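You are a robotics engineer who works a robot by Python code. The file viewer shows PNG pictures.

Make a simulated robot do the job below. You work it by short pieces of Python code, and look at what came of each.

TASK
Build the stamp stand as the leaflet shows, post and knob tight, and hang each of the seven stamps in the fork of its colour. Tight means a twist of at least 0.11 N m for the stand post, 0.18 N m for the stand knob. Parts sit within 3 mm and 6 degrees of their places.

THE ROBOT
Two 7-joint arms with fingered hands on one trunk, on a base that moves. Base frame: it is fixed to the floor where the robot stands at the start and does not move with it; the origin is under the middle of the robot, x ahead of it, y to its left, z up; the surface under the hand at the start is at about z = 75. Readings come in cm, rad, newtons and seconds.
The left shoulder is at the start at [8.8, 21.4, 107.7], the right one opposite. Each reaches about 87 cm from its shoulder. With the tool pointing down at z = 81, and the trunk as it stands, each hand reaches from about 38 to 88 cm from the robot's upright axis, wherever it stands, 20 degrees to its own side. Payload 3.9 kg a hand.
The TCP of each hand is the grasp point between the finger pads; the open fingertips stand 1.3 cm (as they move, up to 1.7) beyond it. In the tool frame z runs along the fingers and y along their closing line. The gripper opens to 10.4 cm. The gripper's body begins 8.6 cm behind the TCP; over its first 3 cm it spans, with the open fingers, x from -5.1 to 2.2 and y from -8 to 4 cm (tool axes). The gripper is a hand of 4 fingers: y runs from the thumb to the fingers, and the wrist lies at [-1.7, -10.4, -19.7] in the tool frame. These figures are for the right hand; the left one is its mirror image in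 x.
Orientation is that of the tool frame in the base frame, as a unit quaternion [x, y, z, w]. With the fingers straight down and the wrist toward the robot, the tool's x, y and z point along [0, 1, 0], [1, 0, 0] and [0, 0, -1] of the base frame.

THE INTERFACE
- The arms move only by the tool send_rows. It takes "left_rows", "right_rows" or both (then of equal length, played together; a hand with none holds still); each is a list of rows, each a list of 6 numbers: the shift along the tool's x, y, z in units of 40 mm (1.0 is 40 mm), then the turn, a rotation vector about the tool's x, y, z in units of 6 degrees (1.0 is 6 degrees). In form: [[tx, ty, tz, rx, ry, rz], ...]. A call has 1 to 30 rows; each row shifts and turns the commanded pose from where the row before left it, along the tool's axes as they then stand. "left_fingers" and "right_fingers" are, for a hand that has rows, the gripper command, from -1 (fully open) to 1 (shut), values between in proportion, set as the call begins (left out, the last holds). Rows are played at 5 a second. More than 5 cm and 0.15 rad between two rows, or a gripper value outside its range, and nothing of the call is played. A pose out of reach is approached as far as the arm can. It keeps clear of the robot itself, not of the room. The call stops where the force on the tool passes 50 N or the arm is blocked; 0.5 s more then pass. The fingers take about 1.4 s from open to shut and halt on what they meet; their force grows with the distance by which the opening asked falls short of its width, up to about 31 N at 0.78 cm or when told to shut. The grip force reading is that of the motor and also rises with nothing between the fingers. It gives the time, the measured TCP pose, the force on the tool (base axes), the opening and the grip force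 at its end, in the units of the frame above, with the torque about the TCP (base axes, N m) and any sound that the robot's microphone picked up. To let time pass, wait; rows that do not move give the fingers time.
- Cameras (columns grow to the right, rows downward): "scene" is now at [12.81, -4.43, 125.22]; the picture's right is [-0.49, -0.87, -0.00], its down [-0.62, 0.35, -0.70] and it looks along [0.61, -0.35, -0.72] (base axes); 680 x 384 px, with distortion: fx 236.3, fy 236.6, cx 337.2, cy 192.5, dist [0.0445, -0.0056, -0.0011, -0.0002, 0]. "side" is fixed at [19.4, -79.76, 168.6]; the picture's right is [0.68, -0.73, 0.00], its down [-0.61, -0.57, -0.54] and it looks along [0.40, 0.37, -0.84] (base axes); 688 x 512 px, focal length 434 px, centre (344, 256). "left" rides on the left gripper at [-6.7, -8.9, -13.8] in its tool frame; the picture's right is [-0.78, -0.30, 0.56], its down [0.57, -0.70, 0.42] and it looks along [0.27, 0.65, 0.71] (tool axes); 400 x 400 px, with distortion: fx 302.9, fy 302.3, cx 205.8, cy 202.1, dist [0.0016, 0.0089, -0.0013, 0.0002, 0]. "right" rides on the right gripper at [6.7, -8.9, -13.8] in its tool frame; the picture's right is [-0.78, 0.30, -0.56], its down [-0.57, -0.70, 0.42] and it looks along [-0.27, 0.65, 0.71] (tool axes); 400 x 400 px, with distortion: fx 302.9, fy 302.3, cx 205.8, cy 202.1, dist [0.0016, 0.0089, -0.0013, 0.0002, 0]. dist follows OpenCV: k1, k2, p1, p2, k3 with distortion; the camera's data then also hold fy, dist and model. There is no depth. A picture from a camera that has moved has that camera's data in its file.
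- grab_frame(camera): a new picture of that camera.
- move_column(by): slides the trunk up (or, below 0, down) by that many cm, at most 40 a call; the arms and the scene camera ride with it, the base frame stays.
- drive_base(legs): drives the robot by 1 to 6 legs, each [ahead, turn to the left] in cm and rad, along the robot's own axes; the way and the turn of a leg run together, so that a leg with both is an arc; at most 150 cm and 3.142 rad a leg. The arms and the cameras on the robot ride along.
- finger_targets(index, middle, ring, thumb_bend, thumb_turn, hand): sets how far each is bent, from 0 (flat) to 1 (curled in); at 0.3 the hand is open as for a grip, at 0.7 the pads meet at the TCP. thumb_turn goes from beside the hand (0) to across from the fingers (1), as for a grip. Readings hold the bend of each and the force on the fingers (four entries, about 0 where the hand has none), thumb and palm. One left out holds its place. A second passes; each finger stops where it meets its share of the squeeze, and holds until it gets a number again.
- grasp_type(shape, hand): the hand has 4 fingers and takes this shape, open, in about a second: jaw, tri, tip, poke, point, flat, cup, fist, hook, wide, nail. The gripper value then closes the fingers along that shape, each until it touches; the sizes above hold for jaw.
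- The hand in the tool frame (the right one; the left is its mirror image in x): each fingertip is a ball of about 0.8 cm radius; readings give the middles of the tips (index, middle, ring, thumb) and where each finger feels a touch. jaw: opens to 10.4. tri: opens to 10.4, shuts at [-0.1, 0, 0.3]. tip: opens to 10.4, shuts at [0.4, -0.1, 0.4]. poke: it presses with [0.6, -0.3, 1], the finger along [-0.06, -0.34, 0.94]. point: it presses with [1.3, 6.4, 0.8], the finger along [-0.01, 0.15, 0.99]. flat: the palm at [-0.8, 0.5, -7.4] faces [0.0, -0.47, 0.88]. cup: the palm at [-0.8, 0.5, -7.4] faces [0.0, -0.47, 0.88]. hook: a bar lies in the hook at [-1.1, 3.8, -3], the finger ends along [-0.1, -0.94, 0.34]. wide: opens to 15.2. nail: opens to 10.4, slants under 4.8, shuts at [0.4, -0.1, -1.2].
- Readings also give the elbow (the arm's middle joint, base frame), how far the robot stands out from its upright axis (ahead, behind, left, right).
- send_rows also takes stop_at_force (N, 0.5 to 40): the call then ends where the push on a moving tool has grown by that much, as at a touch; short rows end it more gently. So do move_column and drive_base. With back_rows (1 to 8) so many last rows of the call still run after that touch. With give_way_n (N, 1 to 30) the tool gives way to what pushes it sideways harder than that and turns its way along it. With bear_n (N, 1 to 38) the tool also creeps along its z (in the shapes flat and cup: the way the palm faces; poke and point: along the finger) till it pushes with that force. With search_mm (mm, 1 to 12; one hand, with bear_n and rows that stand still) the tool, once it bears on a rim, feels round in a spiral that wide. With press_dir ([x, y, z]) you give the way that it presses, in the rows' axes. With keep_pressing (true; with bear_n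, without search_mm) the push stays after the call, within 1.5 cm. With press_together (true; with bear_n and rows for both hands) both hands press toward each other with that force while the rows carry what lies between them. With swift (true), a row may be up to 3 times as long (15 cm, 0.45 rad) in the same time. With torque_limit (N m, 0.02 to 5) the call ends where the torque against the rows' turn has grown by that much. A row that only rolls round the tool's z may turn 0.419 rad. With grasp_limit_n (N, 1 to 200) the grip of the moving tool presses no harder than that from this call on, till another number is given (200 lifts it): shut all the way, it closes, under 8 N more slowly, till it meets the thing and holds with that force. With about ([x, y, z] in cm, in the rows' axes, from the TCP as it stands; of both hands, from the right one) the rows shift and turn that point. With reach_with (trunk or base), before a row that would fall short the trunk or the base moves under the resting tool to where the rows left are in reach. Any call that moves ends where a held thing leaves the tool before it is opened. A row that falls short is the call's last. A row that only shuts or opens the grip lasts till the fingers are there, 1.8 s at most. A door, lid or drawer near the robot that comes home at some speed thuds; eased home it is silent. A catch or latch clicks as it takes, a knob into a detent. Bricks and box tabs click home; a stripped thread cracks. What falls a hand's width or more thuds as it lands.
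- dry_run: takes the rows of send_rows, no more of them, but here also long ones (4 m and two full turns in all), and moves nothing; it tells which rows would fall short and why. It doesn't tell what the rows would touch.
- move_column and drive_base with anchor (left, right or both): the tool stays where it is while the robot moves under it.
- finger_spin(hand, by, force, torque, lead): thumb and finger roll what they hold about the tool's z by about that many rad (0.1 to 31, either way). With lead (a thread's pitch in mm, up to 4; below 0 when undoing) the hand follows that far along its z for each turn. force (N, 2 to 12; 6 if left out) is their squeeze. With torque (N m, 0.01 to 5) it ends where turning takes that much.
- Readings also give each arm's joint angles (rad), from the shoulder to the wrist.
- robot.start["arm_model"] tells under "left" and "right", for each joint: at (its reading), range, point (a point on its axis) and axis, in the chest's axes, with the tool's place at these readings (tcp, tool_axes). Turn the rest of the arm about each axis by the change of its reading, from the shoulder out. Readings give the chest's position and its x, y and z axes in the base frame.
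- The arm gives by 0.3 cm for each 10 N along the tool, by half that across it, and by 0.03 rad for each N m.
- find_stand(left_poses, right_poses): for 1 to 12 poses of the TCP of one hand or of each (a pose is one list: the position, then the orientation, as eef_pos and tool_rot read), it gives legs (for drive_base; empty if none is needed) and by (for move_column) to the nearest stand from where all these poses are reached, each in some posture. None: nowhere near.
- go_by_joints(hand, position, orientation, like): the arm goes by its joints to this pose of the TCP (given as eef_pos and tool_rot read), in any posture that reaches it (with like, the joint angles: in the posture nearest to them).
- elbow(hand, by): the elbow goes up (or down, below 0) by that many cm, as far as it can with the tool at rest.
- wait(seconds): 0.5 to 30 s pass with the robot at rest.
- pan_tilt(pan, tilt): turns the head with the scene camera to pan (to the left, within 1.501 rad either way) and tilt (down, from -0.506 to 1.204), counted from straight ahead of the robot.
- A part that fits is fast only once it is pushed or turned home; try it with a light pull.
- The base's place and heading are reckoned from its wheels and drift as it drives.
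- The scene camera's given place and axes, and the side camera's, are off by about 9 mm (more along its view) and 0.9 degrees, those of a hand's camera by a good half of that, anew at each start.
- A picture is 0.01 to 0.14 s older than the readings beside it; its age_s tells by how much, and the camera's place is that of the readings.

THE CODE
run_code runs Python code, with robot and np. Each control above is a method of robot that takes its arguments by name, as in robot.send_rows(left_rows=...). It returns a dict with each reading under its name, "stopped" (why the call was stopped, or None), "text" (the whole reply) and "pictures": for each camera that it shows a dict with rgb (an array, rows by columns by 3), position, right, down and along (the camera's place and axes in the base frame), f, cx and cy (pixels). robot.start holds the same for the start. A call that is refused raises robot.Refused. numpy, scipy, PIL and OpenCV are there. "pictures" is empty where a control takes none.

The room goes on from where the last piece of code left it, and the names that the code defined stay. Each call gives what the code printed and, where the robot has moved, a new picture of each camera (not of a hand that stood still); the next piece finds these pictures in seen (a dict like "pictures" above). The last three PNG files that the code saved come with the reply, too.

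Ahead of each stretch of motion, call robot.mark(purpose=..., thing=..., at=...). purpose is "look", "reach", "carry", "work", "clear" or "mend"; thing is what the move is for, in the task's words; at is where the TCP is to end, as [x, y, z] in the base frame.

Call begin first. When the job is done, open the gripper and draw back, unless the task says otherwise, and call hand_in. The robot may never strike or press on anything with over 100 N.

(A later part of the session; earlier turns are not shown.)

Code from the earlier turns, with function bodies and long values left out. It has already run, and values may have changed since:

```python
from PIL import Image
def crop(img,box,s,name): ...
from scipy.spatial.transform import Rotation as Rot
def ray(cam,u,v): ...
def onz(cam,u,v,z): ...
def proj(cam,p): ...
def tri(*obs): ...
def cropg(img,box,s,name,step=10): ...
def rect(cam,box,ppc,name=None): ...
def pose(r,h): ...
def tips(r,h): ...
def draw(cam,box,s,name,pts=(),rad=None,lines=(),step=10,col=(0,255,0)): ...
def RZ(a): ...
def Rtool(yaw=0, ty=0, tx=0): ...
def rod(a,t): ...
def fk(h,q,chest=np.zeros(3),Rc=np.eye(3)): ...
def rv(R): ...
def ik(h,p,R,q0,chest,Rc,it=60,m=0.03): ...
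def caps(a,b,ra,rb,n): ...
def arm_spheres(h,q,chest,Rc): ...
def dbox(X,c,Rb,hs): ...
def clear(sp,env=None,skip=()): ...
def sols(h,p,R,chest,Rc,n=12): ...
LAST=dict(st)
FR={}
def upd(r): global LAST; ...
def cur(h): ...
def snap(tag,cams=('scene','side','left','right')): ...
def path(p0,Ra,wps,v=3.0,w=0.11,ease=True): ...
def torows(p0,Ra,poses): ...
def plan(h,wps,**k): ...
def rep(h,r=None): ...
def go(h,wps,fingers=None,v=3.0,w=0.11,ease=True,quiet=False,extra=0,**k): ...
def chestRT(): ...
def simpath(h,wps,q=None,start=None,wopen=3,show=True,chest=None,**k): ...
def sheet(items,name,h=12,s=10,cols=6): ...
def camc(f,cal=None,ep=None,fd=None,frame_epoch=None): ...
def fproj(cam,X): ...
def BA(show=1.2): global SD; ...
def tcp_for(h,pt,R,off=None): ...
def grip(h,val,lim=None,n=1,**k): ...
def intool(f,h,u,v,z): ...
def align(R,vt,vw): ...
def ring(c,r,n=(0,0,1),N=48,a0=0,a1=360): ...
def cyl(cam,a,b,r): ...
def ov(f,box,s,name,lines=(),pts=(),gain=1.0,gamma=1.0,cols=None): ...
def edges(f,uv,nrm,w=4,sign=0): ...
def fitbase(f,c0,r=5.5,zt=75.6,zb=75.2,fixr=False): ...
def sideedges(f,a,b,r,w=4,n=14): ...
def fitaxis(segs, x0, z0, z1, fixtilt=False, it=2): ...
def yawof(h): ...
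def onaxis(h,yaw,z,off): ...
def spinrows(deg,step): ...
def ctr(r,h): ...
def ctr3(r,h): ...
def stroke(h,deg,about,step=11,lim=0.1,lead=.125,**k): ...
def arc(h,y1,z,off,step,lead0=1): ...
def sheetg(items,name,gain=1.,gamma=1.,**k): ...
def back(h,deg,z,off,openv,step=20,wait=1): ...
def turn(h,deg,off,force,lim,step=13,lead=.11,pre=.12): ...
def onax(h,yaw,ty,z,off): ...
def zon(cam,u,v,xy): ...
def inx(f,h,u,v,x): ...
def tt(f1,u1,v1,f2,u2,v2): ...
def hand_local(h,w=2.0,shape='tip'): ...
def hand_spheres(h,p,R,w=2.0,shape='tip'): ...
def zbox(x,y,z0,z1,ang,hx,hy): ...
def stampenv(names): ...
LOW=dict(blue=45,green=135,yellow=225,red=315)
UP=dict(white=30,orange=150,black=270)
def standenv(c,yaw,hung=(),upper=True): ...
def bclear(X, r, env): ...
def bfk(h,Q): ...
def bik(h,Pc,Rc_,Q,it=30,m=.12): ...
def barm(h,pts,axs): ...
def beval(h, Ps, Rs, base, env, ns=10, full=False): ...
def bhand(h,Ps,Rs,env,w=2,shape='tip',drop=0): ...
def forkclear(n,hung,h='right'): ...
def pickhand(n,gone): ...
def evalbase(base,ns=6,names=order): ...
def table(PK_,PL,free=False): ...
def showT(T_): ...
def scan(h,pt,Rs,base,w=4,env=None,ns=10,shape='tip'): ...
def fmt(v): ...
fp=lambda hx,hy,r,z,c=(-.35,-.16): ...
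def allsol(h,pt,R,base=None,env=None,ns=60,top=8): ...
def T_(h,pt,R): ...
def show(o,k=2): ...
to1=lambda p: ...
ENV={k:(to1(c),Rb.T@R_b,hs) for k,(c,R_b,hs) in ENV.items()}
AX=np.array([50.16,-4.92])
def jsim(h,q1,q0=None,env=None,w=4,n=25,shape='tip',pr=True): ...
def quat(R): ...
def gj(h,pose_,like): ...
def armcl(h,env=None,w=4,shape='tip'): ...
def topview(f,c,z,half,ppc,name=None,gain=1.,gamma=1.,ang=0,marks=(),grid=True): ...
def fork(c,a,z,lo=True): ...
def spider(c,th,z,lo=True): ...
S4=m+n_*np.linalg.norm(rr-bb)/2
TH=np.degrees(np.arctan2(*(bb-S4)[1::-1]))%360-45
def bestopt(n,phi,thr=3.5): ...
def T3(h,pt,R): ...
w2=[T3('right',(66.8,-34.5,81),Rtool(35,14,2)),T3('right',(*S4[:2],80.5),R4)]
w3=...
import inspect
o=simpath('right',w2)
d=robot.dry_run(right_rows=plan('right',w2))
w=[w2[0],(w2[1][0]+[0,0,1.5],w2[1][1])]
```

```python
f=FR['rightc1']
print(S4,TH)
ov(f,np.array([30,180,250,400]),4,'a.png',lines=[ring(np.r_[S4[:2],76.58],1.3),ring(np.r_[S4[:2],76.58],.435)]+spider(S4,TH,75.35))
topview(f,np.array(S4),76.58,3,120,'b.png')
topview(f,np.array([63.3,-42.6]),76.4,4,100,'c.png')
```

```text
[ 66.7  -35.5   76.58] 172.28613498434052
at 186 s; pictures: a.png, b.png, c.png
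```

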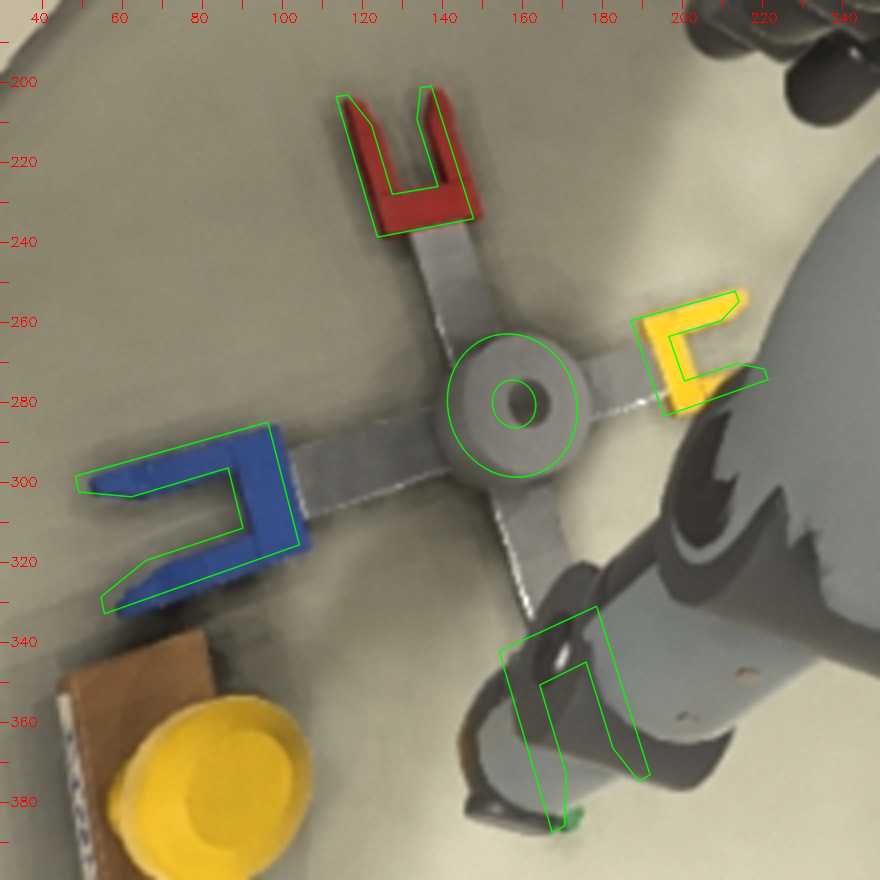

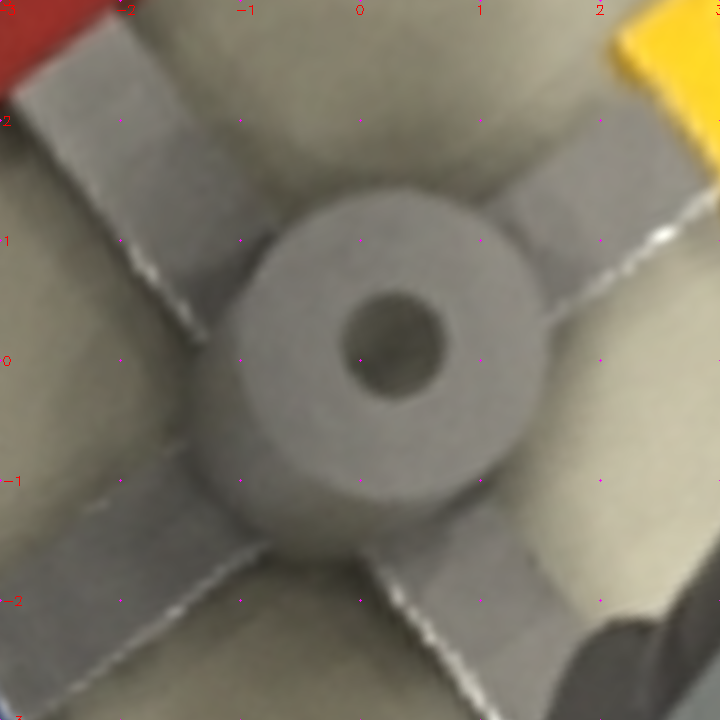

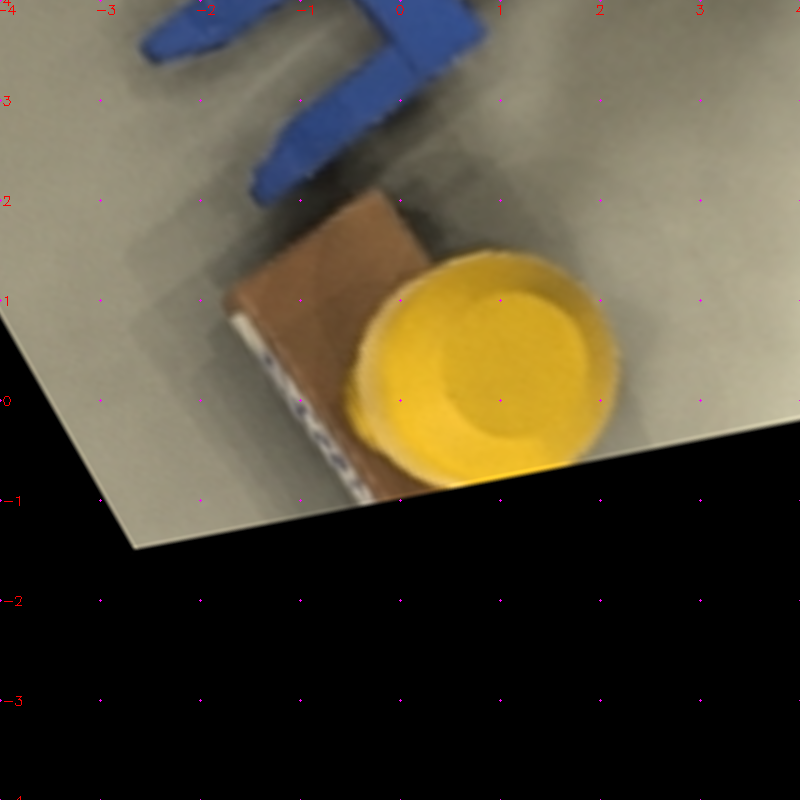

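```python
S4=np.array([66.98,-35.37,76.58])
R4=Rtool(82,0,-2)
print((R4@np.array([0,-2,0])))  # thumb side height
```

```text
[-0.28 -1.98 -0.07]
at 186 s; pictures: none, as the robot has not moved
```

```python
robot.mark(purpose='reach',thing='four-fork spider',at=[66.9,-35.35,76.55])
go('right',[T3('right',[66.98,-35.37,78.3],R4)],fingers=0.15,v=1.2)
r=go('right',[T3('right',[66.98,-35.37,76.22],R4)],v=.5,stop_at_force=3,ease=False)
print(tips(LAST,'right'))
snap('c2',('right',))
f=FR['rightc2']
ov(f,np.array([80,130,300,350]),4,'a.png',lines=[ring(S4,1.3),ring(S4,.435)])
```

```text
right t 187.4 pos [ 66.74 -35.35  78.71] z [0.0, 0.036, -0.999] yaw 82.1 F [0.1, 0.0, -0.2] T [-0.01, -0.02, 0.01] w 4.25 gf 0.0 stop None
   tips [[0.88, 2.9, 0.41], [-1.1, 2.96, 0.32], [-3.06, -0.72, -5.37], [-0.02, -2.96, 0.29]] ff [0.1, 0.0, 0.0, 0.0, 0.0, 0.1] q [1.803, 0.588, -2.41, 1.264, -2.81, -0.682, -1.841] chest [10.35, -20.77, 115.87]
right t 188.8 pos [ 66.9  -35.34  76.53] z [0.001, 0.038, -0.999] yaw 82.1 F [-1.1, -0.1, -0.9] T [0.01, -0.02, 0.0] w 4.31 gf 0.0 stop None
   tips [[0.88, 2.9, 0.41], [-1.1, 2.96, 0.32], [-3.06, -0.72, -5.37], [0.0, -3.11, 0.32]] ff [0.0, 0.1, 0.1, 0.1, 0.0, 0.0] q [1.744, 0.564, -2.395, 1.21, -2.817, -0.681, -1.855] chest [10.36, -20.77, 115.87]
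[[ 66.43 -32.33  76.23]
 [ 68.4  -32.55  76.32]
 [ 69.83 -36.68  81.85]
 [ 66.47 -38.41  76.09]]
at 189 s; pictures: scene, right, side, a.png
```

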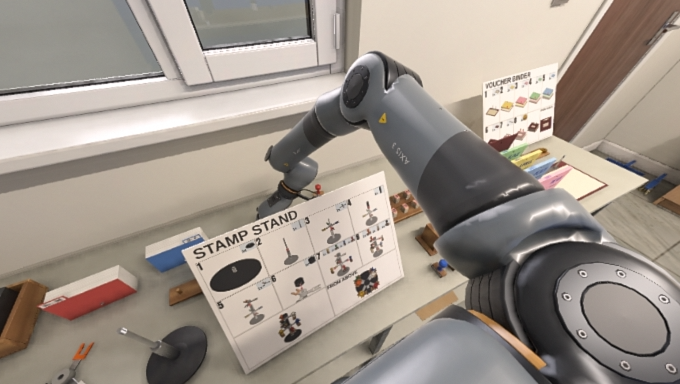

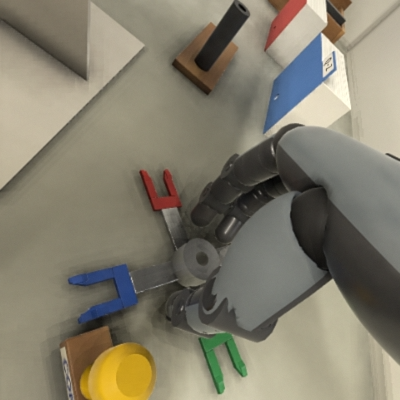

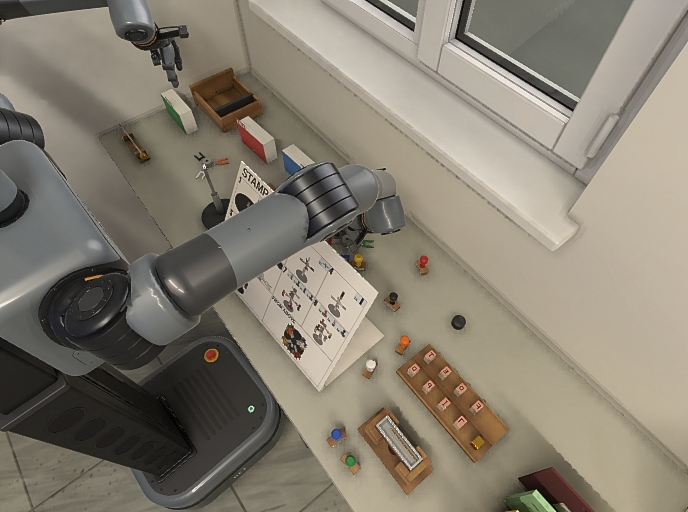

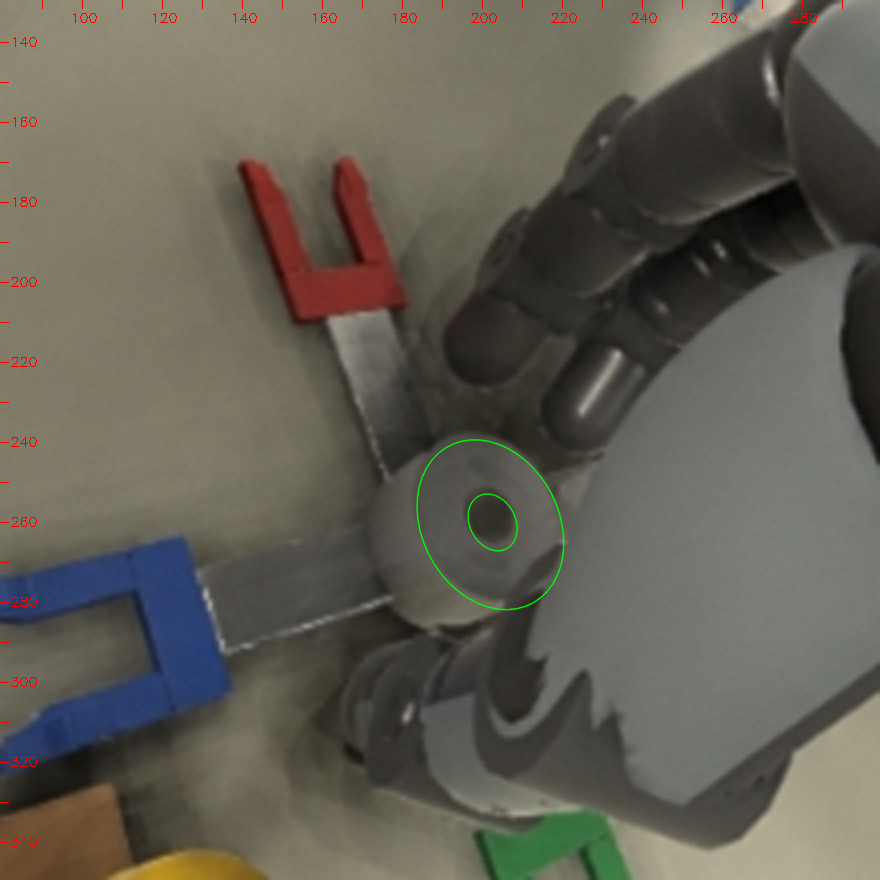

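```python
r=grip('right',1,7.5,n=5)
print({k:v for k,v in r.items() if 'touch' in k})
print(tips(LAST,'right'))
snap('c3',('right',))
f=FR['rightc3']
ov(f,np.array([80,130,300,350]),4,'a.png',lines=[ring(S4,1.3),ring(S4,.435)])
```

```text
right t 190.8 pos [ 66.92 -35.33  76.5 ] z [0.001, 0.038, -0.999] yaw 82.1 F [-0.2, 0.0, 0.6] T [0.06, 0.0, 0.01] w 2.37 gf 3.3 stop None
   tips [[0.85, 1.69, 0.43], [-1.13, 2.08, 0.28], [-3.04, -0.61, -6.06], [-0.04, -2.02, 0.31]] ff [2.7, 0.0, 0.1, 0.1, 2.5, 0.0] q [1.742, 0.564, -2.395, 1.208, -2.817, -0.681, -1.855] chest [10.35, -20.77, 115.87]
{'right_touch': [[0.87, 1.45, 0.83], None, None, [-0.14, -1.33, 0.26]]}
[[ 66.31 -33.52  76.14]
 [ 68.33 -33.42  76.29]
 [ 69.84 -36.58  82.52]
 [ 66.68 -37.32  76.11]]
at 191 s; pictures: scene, right, side, a.png
```

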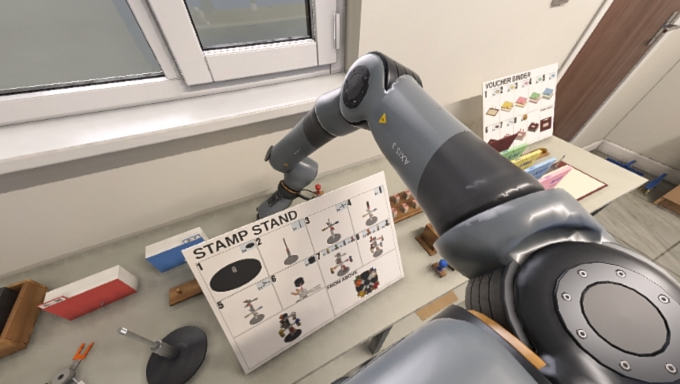

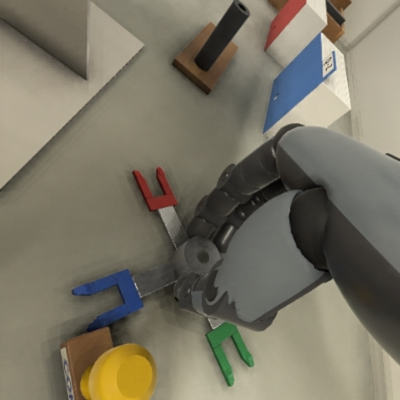

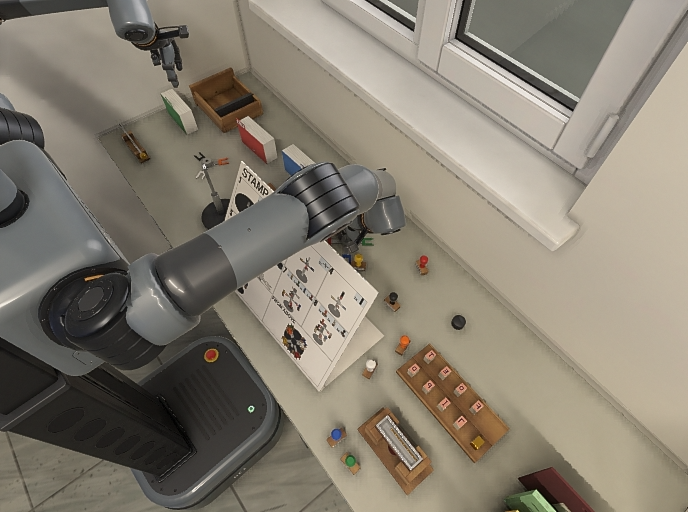

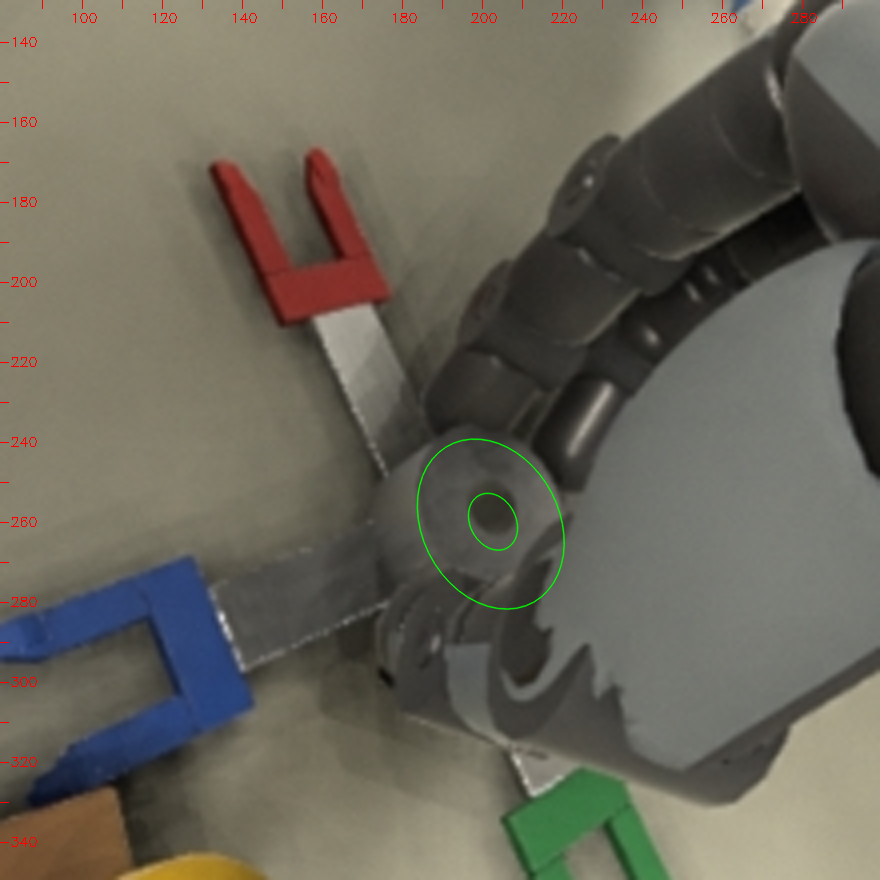

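```python
r=grip('right',1,10,n=4)
print({k:v for k,v in r.items() if 'touch' in k})
print(tips(LAST,'right'))
snap('c4',('right',))
f=FR['rightc4']
ov(f,np.array([60,150,280,370]),4,'a.png',lines=[ring(S4,1.3),ring(S4,.435)])
```

```text
right t 191.7 pos [ 66.91 -35.32  76.51] z [0.001, 0.038, -0.999] yaw 82.1 F [0.8, -0.2, -0.1] T [0.05, 0.0, -0.03] w 2.29 gf 4.1 stop None
   tips [[0.85, 1.69, 0.43], [-1.13, 2.04, 0.31], [-2.99, -0.56, -6.09], [-0.04, -2.02, 0.31]] ff [3.6, 0.0, 0.0, 0.1, 3.1, 0.0] q [1.742, 0.564, -2.395, 1.208, -2.817, -0.681, -1.855] chest [10.35, -20.76, 115.87]
{'right_touch': [[0.9, 1.47, 0.75], None, None, [-0.09, -1.34, 0.36]]}
[[ 66.3  -33.51  76.15]
 [ 68.31 -33.44  76.27]
 [ 69.79 -36.52  82.56]
 [ 66.67 -37.31  76.12]]
at 192 s; pictures: scene, side, a.png
```

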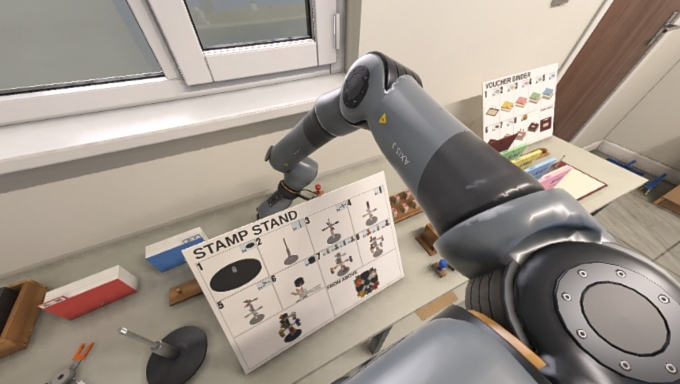

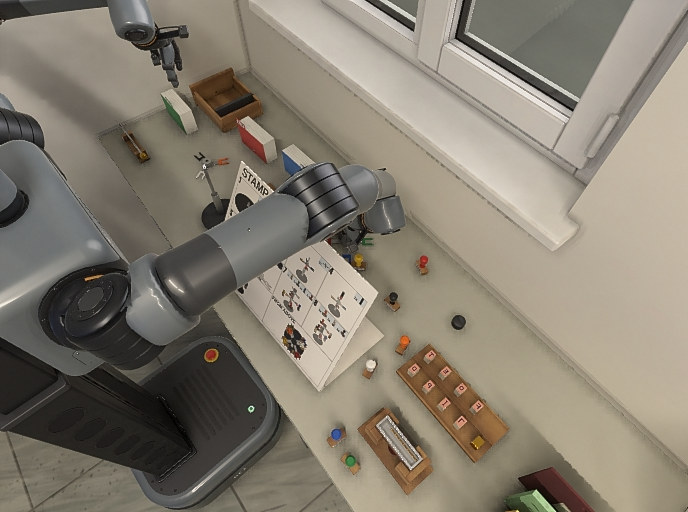

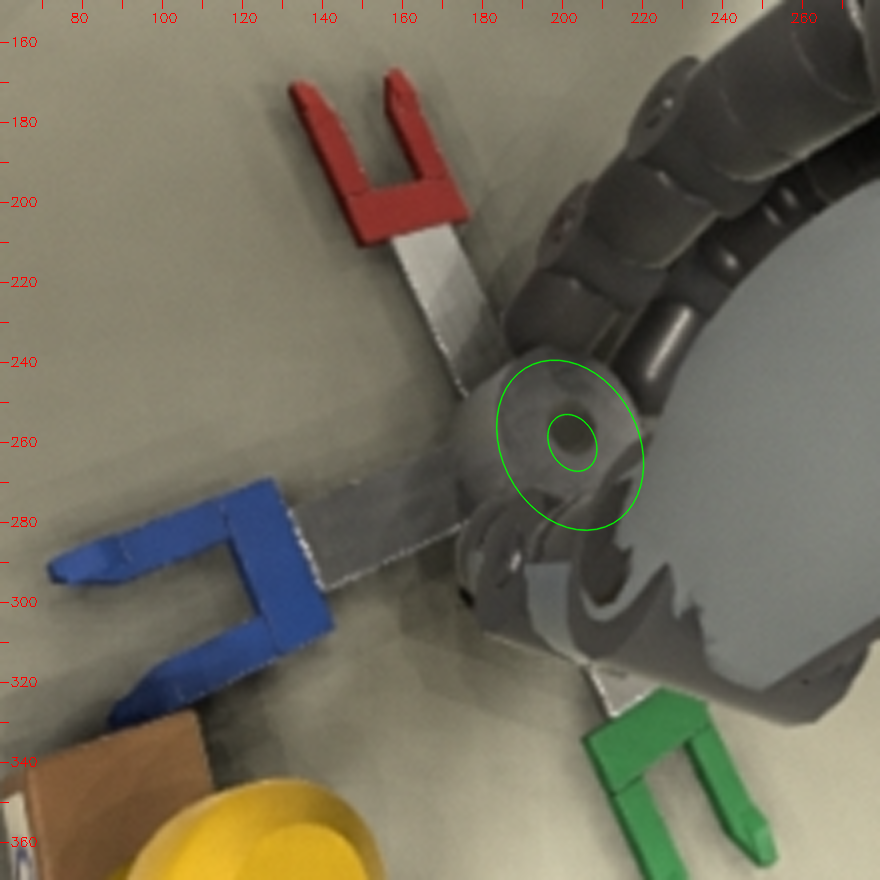

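```python
r=grip('right',1,18,n=4)
print({k:v for k,v in r.items() if 'touch' in k})
print(tips(LAST,'right'))
snap('c5',('right',))
f=FR['rightc5']
ov(f,np.array([60,150,280,370]),4,'a.png',lines=[ring(S4,1.3),ring(S4,.435)])
```

```text
right t 192.8 pos [ 66.9  -35.32  76.54] z [0.001, 0.038, -0.999] yaw 82.0 F [0.6, -0.5, 1.4] T [0.04, -0.03, -0.03] w 1.77 gf 12.5 stop None
   tips [[0.74, 1.62, 0.46], [-1.11, 1.69, 0.25], [-3.02, -0.57, -6.33], [0.04, -1.82, 0.35]] ff [7.7, 2.2, 0.1, 0.0, 9.1, 0.1] q [1.744, 0.564, -2.395, 1.21, -2.817, -0.679, -1.855] chest [10.34, -20.76, 115.87]
{'right_touch': [[0.72, 1.25, 0.54], [-0.88, 1.15, 0.26], None, [-0.23, -1.18, 0.27]]}
[[ 66.39 -33.6   76.14]
 [ 68.24 -33.79  76.35]
 [ 69.81 -36.55  82.83]
 [ 66.61 -37.1   76.12]]
at 193 s; pictures: scene, right, side, a.png
```

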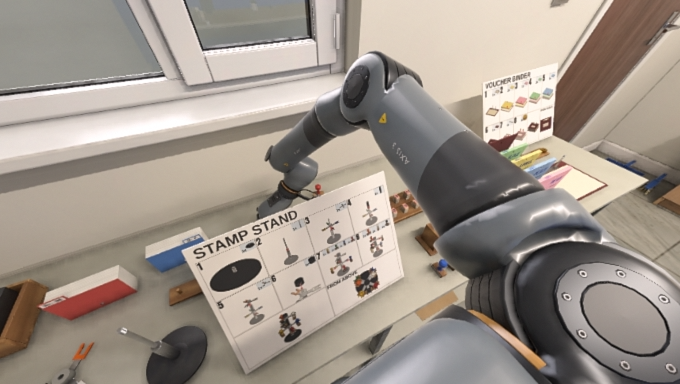

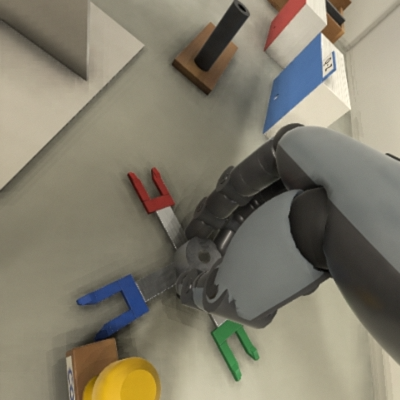

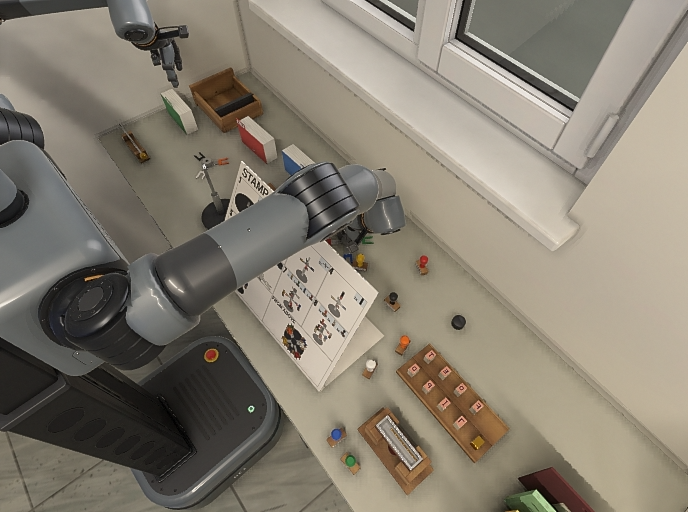

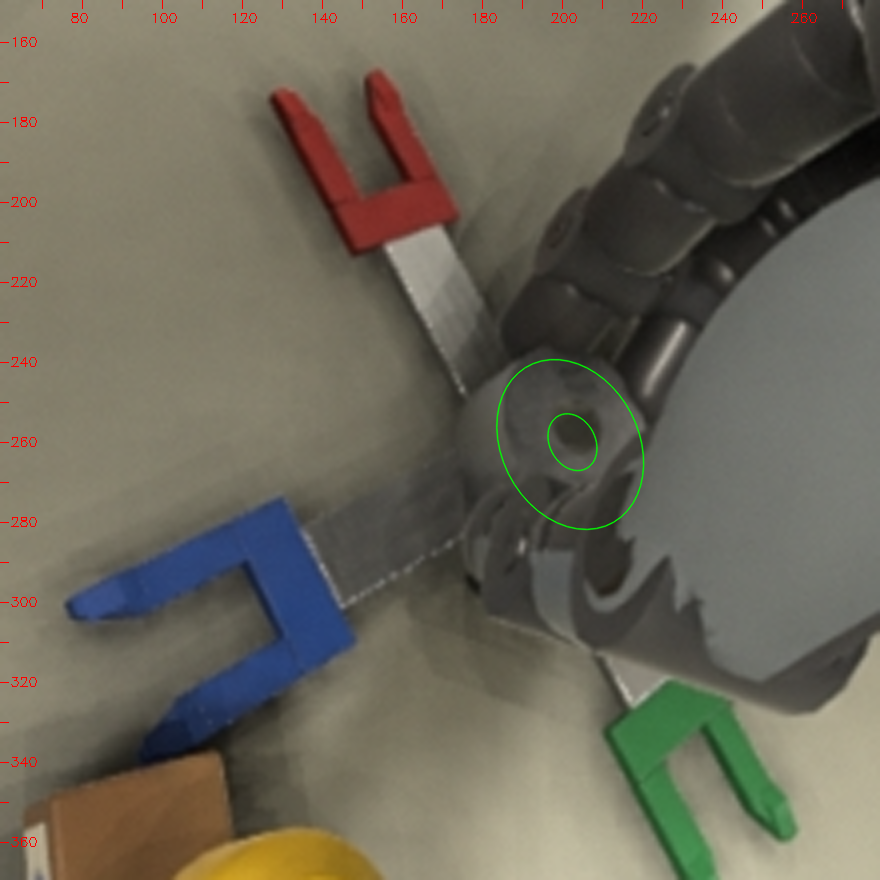

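```python
robot.mark(purpose='carry',thing='four-fork spider',at=[50.2,-4.9,88.0])
p,R=cur('right')
r=go('right',[(p+[0.1,0.35,1.2],R),w3[1]],v=1.3)
print({k:v for k,v in r.items() if 'touch' in k})
snap('c6',('right','side'))
f=FR['rightc6']
ov(f,np.array([60,150,280,400]),4,'a.png')
```

```text
right t 194.8 pos [ 68.   -33.95  82.29] z [-0.047, 0.008, -0.999] yaw 74.9 F [-0.5, -0.1, -1.8] T [-0.01, 0.0, 0.01] w 1.7 gf 18.0 stop None
   tips [[0.77, 1.6, 0.38], [-1.11, 1.69, 0.25], [-3.02, -0.57, -6.33], [0.0, -1.72, 0.38]] ff [11.8, 4.7, 0.0, 0.1, 14.6, 0.0] q [1.92, 0.55, -2.464, 1.293, -2.772, -0.66, -1.653] chest [10.37, -20.77, 115.87]
{'right_touch': [[0.52, 1.27, 0.53], [-0.77, 1.21, 0.17], None, [-0.1, -1.09, 0.35]]}
at 195 s; pictures: scene, right, side, a.png
```

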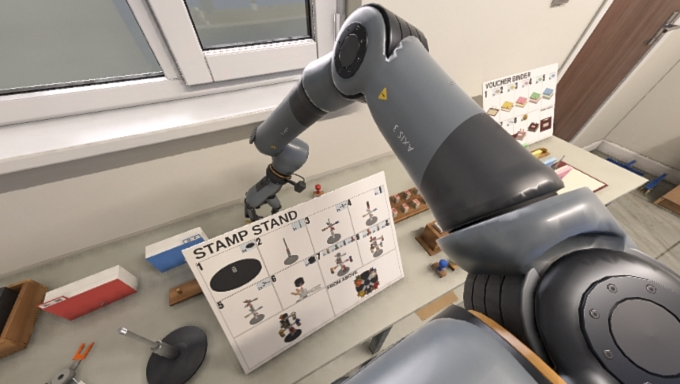

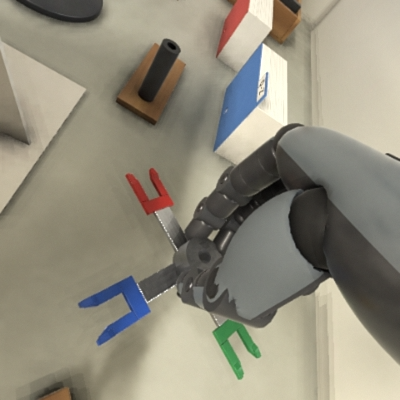

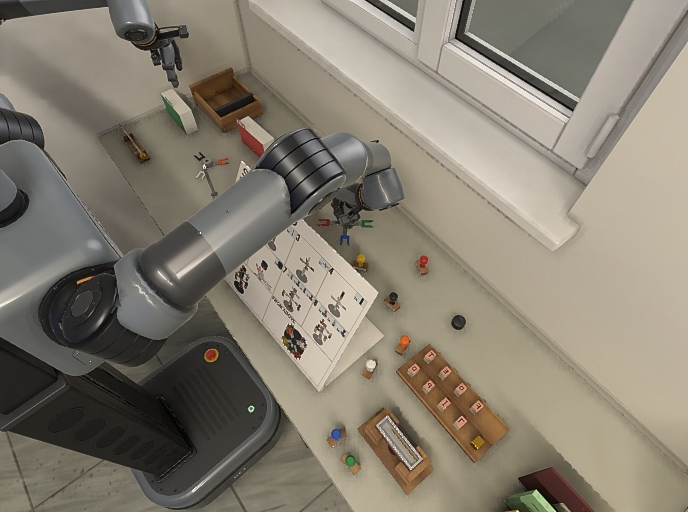

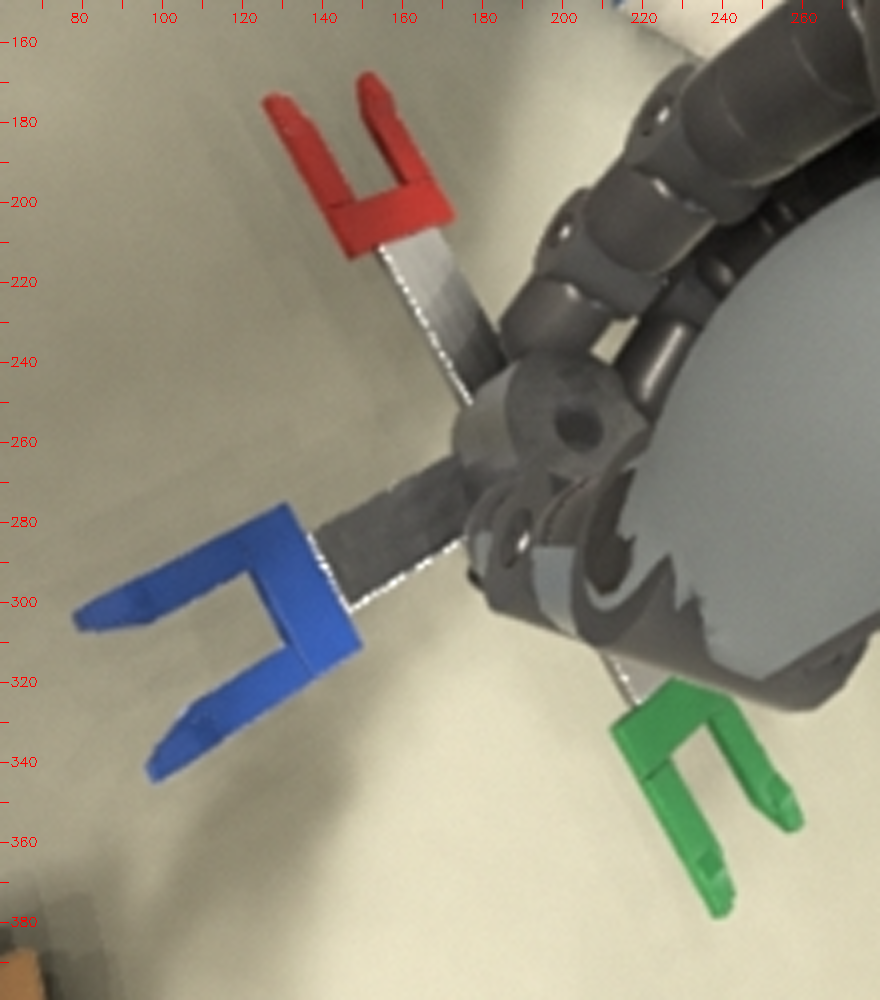

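```python
from scipy.optimize import least_squares
def sp_pt(col,r,t,z,lo=True): return RZ((LOW if lo else UP)[col])@np.array([r,t,z])
def fitpose(f,M,U,p0,R0_,pri=None):
    cam=camc(f)
    def res(x):
        R=Rot.from_rotvec(x[3:]).as_matrix()@R0_
        e=(fproj(cam,M@R.T+x[:3])-U).ravel()
        return e if pri is None else np.r_[e,pri(x[:3],R)]
    s=least_squares(res,np.r_[p0,0,0,0]); print('res',s.fun.round(1))
    return s.x[:3],Rot.from_rotvec(s.x[3:]).as_matrix()@R0_
def cp(box,s,pts): return np.array(pts,float)/s-.5+np.array(box[:2])
zf=-1.2
M=np.array([sp_pt('red',3.9,1.05,zf),sp_pt('red',3.9,-1.05,zf),sp_pt('red',6.9,.9,zf),sp_pt('red',6.9,-.9,zf),
 sp_pt('blue',3.9,-1.05,zf),sp_pt('blue',3.9,1.05,zf),sp_pt('blue',6.9,-.9,zf),sp_pt('blue',6.9,.9,zf),
 sp_pt('green',3.9,-1.05,zf),sp_pt('green',6.9,.9,zf),sp_pt('green',6.9,-.9,zf),[0,0,0]])
U=cp((60,150),4,[(355,258),(454,216),(275,95),(369,73),(287,503),(362,648),(75,617),(149,775),(611,729),(798,828),(724,914),(579,429)])
p,R=cur('right')
ps,Rs=fitpose(FR['rightc6'],M,U,p,RZ(176))
print('hub top in tool',R.T@(ps-p),'axis in tool',R.T@Rs[:,2], 'yaw',np.degrees(np.arctan2(Rs[1,0],Rs[0,0])))
# reference: same fit on table picture c2
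M2=M[[0,1,2,3,4,5,11]]
U2=cp((80,130),4,[(298,322),(405,303),(250,162),(346,158),(187,538),(232,690),(491,520)])
U2=np.vstack([U2,[[199.5,339.5],[245,374],[221,391.5]]]); M2=np.vstack([M2,M[[8,9,10]]])
ps2,Rs2=fitpose(FR['rightc2'],M2,U2,S4,RZ(172))
print(ps2,Rs2[:,2],np.degrees(np.arctan2(Rs2[1,0],Rs2[0,0])))
```

```text
res [ 0.5 -0.2  0.9  1.3  0.  -0.9 -1.  -0.5  0.3 -0.2  0.1 -0.6  0.6  2.1 -0.6 -1.4  0.4 -1.3 -0.6  1.5  0.7 -0.  -1.5  0.1]
hub top in tool [ 0.08 -0.05 -0.16] axis in tool [ 0.    0.04 -1.  ] yaw 176.23091474210275
res [ 0.8  0.5  0.9  1.3  0.2 -0.9 -0.9 -0.8 -0.   0.6  0.6  0.7 -1.9 -0.2  0.  -3.3 -0.6  1.6  0.9  0.5]
[ 66.77 -35.44  76.65] [-0.   -0.02  1.  ] 172.9429848468086
at 195 s; pictures: none, as the robot has not moved
```

```python
OFF=np.array([-.13,.03,-.05]); 
def TH_(pt,R,off): return (np.array(pt,float)-R@off,R)
RP=Rtool(-12,0,-2.3)
w=w3[2:6]+[TH_([60,-7,100],RP,OFF),TH_([AX[0],AX[1],98.6],RP,OFF)]
o=simpath('right',w); show(o)
# spider clearance along the path
p,R=cur('right'); Msp=np.array([R.T@(Rs@sp_pt(c,r,t,-1.35)+ps-p) for c in LOW for r in(4,6.9) for t in(-1,1)])
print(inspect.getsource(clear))
mn=[]
for a,b in path(p,R,w):
    P=Msp@b.T+a
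    sph=np.c_[P,np.full(len(P),.2)]
    mn.append((np.linalg.norm(P-[63.05,-14.82,82],axis=1).min().round(1),P[:,2].min().round(1)))
print(mn)
print(type(hand_spheres('right',p,R,3)))
d=robot.dry_run(right_rows=plan('right',w)); print(d['text'][:200])
```

```text
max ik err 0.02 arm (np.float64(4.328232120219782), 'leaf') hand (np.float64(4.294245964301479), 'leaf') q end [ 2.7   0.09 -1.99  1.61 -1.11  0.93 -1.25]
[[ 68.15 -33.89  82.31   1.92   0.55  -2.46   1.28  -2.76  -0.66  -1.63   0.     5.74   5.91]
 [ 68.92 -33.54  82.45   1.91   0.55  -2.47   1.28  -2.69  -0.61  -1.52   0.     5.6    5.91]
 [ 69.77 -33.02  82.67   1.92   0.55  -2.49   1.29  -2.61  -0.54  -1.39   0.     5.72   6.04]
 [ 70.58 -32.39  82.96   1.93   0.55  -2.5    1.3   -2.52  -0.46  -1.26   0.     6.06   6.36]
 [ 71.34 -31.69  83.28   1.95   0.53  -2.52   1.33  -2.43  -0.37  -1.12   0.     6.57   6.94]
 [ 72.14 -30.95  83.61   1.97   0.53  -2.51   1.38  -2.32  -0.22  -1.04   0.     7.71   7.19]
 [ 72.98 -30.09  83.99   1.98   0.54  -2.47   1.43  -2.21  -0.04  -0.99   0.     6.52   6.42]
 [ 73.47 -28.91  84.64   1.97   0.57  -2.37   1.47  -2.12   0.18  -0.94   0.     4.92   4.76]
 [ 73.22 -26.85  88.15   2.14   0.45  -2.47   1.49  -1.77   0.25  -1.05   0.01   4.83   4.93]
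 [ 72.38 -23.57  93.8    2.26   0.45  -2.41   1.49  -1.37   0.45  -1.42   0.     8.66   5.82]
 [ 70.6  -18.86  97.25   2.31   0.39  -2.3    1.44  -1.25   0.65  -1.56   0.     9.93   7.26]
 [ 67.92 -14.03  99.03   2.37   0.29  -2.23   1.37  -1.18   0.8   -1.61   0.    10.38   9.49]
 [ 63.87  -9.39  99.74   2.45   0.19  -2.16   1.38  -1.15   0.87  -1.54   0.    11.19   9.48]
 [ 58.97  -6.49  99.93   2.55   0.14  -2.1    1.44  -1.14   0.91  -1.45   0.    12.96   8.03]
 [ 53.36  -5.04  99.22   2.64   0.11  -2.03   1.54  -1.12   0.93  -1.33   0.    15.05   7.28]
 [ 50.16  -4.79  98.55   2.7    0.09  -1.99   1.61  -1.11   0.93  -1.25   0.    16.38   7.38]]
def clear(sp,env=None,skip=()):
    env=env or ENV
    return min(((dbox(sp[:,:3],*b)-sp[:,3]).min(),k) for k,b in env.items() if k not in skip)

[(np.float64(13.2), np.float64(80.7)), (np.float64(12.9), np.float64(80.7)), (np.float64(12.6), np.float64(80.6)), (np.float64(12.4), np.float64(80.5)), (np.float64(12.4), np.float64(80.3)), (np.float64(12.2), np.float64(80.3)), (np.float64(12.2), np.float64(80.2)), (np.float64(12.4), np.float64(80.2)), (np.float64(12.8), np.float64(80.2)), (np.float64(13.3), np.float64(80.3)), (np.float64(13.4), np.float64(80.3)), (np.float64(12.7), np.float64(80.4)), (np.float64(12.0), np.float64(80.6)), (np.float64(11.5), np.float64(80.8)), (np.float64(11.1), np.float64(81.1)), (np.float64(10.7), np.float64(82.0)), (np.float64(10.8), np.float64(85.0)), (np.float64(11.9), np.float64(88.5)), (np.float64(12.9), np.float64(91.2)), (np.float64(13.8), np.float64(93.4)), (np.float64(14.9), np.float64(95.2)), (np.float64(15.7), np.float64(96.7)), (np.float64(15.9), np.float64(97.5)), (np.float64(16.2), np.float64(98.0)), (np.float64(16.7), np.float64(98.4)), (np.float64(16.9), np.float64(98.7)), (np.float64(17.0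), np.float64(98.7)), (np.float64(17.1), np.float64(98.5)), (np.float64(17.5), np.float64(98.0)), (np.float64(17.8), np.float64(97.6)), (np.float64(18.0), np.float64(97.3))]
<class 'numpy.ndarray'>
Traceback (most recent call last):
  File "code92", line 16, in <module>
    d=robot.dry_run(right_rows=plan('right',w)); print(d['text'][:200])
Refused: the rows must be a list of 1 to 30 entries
at 195 s; pictures: none, as the robot has not moved
```

```python
print([ (round(float(c[0]),1),c[1]) for c in [clear(np.c_[Msp@b.T+a,np.full(len(Msp),.2)]) for a,b in path(p,R,w,v=3.3,w=.12)]])
rows=plan('right',w,v=3.3,w=.12); print(len(rows))
d=robot.dry_run(right_rows=rows); print(d['text'][:200])
cl=min(clear(np.c_[Msp@b.T+a,np.full(len(Msp),.2)])[0] for a,b in path(p,R,w,v=3.3,w=.12))
if cl>1.5 and d['text'].startswith('every'):
    r=go('right',w,v=3.3,w=.12)
    snap('d0')
    f=FR['rightd0']
    ov(f,np.array([100,190,260,350]),6,'a.png',lines=cyl(camc(f),np.r_[AX,84.1],np.r_[AX,94.4],.38))
    f=FR['scened0']
    ov(f,np.array([60,260,220,384]),6,'b.png',lines=cyl(camc(f),np.r_[AX,84.1],np.r_[AX,94.4],.38))
```

```text
[(5.5, 'table'), (5.5, 'table'), (5.4, 'table'), (5.2, 'table'), (5.1, 'table'), (5.1, 'table'), (5.0, 'table'), (5.0, 'table'), (5.0, 'table'), (5.1, 'table'), (5.2, 'table'), (5.3, 'table'), (5.5, 'table'), (5.8, 'table'), (5.9, 'bluebox'), (6.8, 'bluebox'), (8.7, 'wall'), (9.6, 'wall'), (10.1, 'sill'), (10.1, 'sill'), (9.5, 'leaf'), (7.7, 'leaf'), (6.2, 'leaf'), (5.6, 'leaf'), (5.1, 'leaf'), (5.4, 'leaf'), (6.2, 'leaf'), (7.0, 'leaf'), (6.6, 'leaf')]
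29
every row is in reach
right fingertips at the last pose, as now bent (base frame): [[51.9, -4.3, 98.2], [51.6, -6.2, 98.3], [48.8, -7.5, 105.0], [48.5, -4.4, 98.2]]
right t 201.0 pos [50.07 -4.82 98.49] z [0.04, -0.011, -0.999] yaw -11.9 F [0.8, -0.2, -1.1] T [0.0, -0.03, 0.03] w 1.69 gf 17.4 stop None
   tips [[0.83, 1.5, 0.44], [-1.15, 1.49, 0.24], [-3.02, -0.57, -6.33], [0.18, -1.7, 0.27]] ff [11.9, 5.6, 0.0, 0.0, 14.1, 0.0] q [2.3, 0.197, -1.686, 1.602, -1.557, 1.293, -1.157] chest [10.39, -20.7, 115.7]
at 201 s; pictures: scene, right, side, a.png, b.png
```

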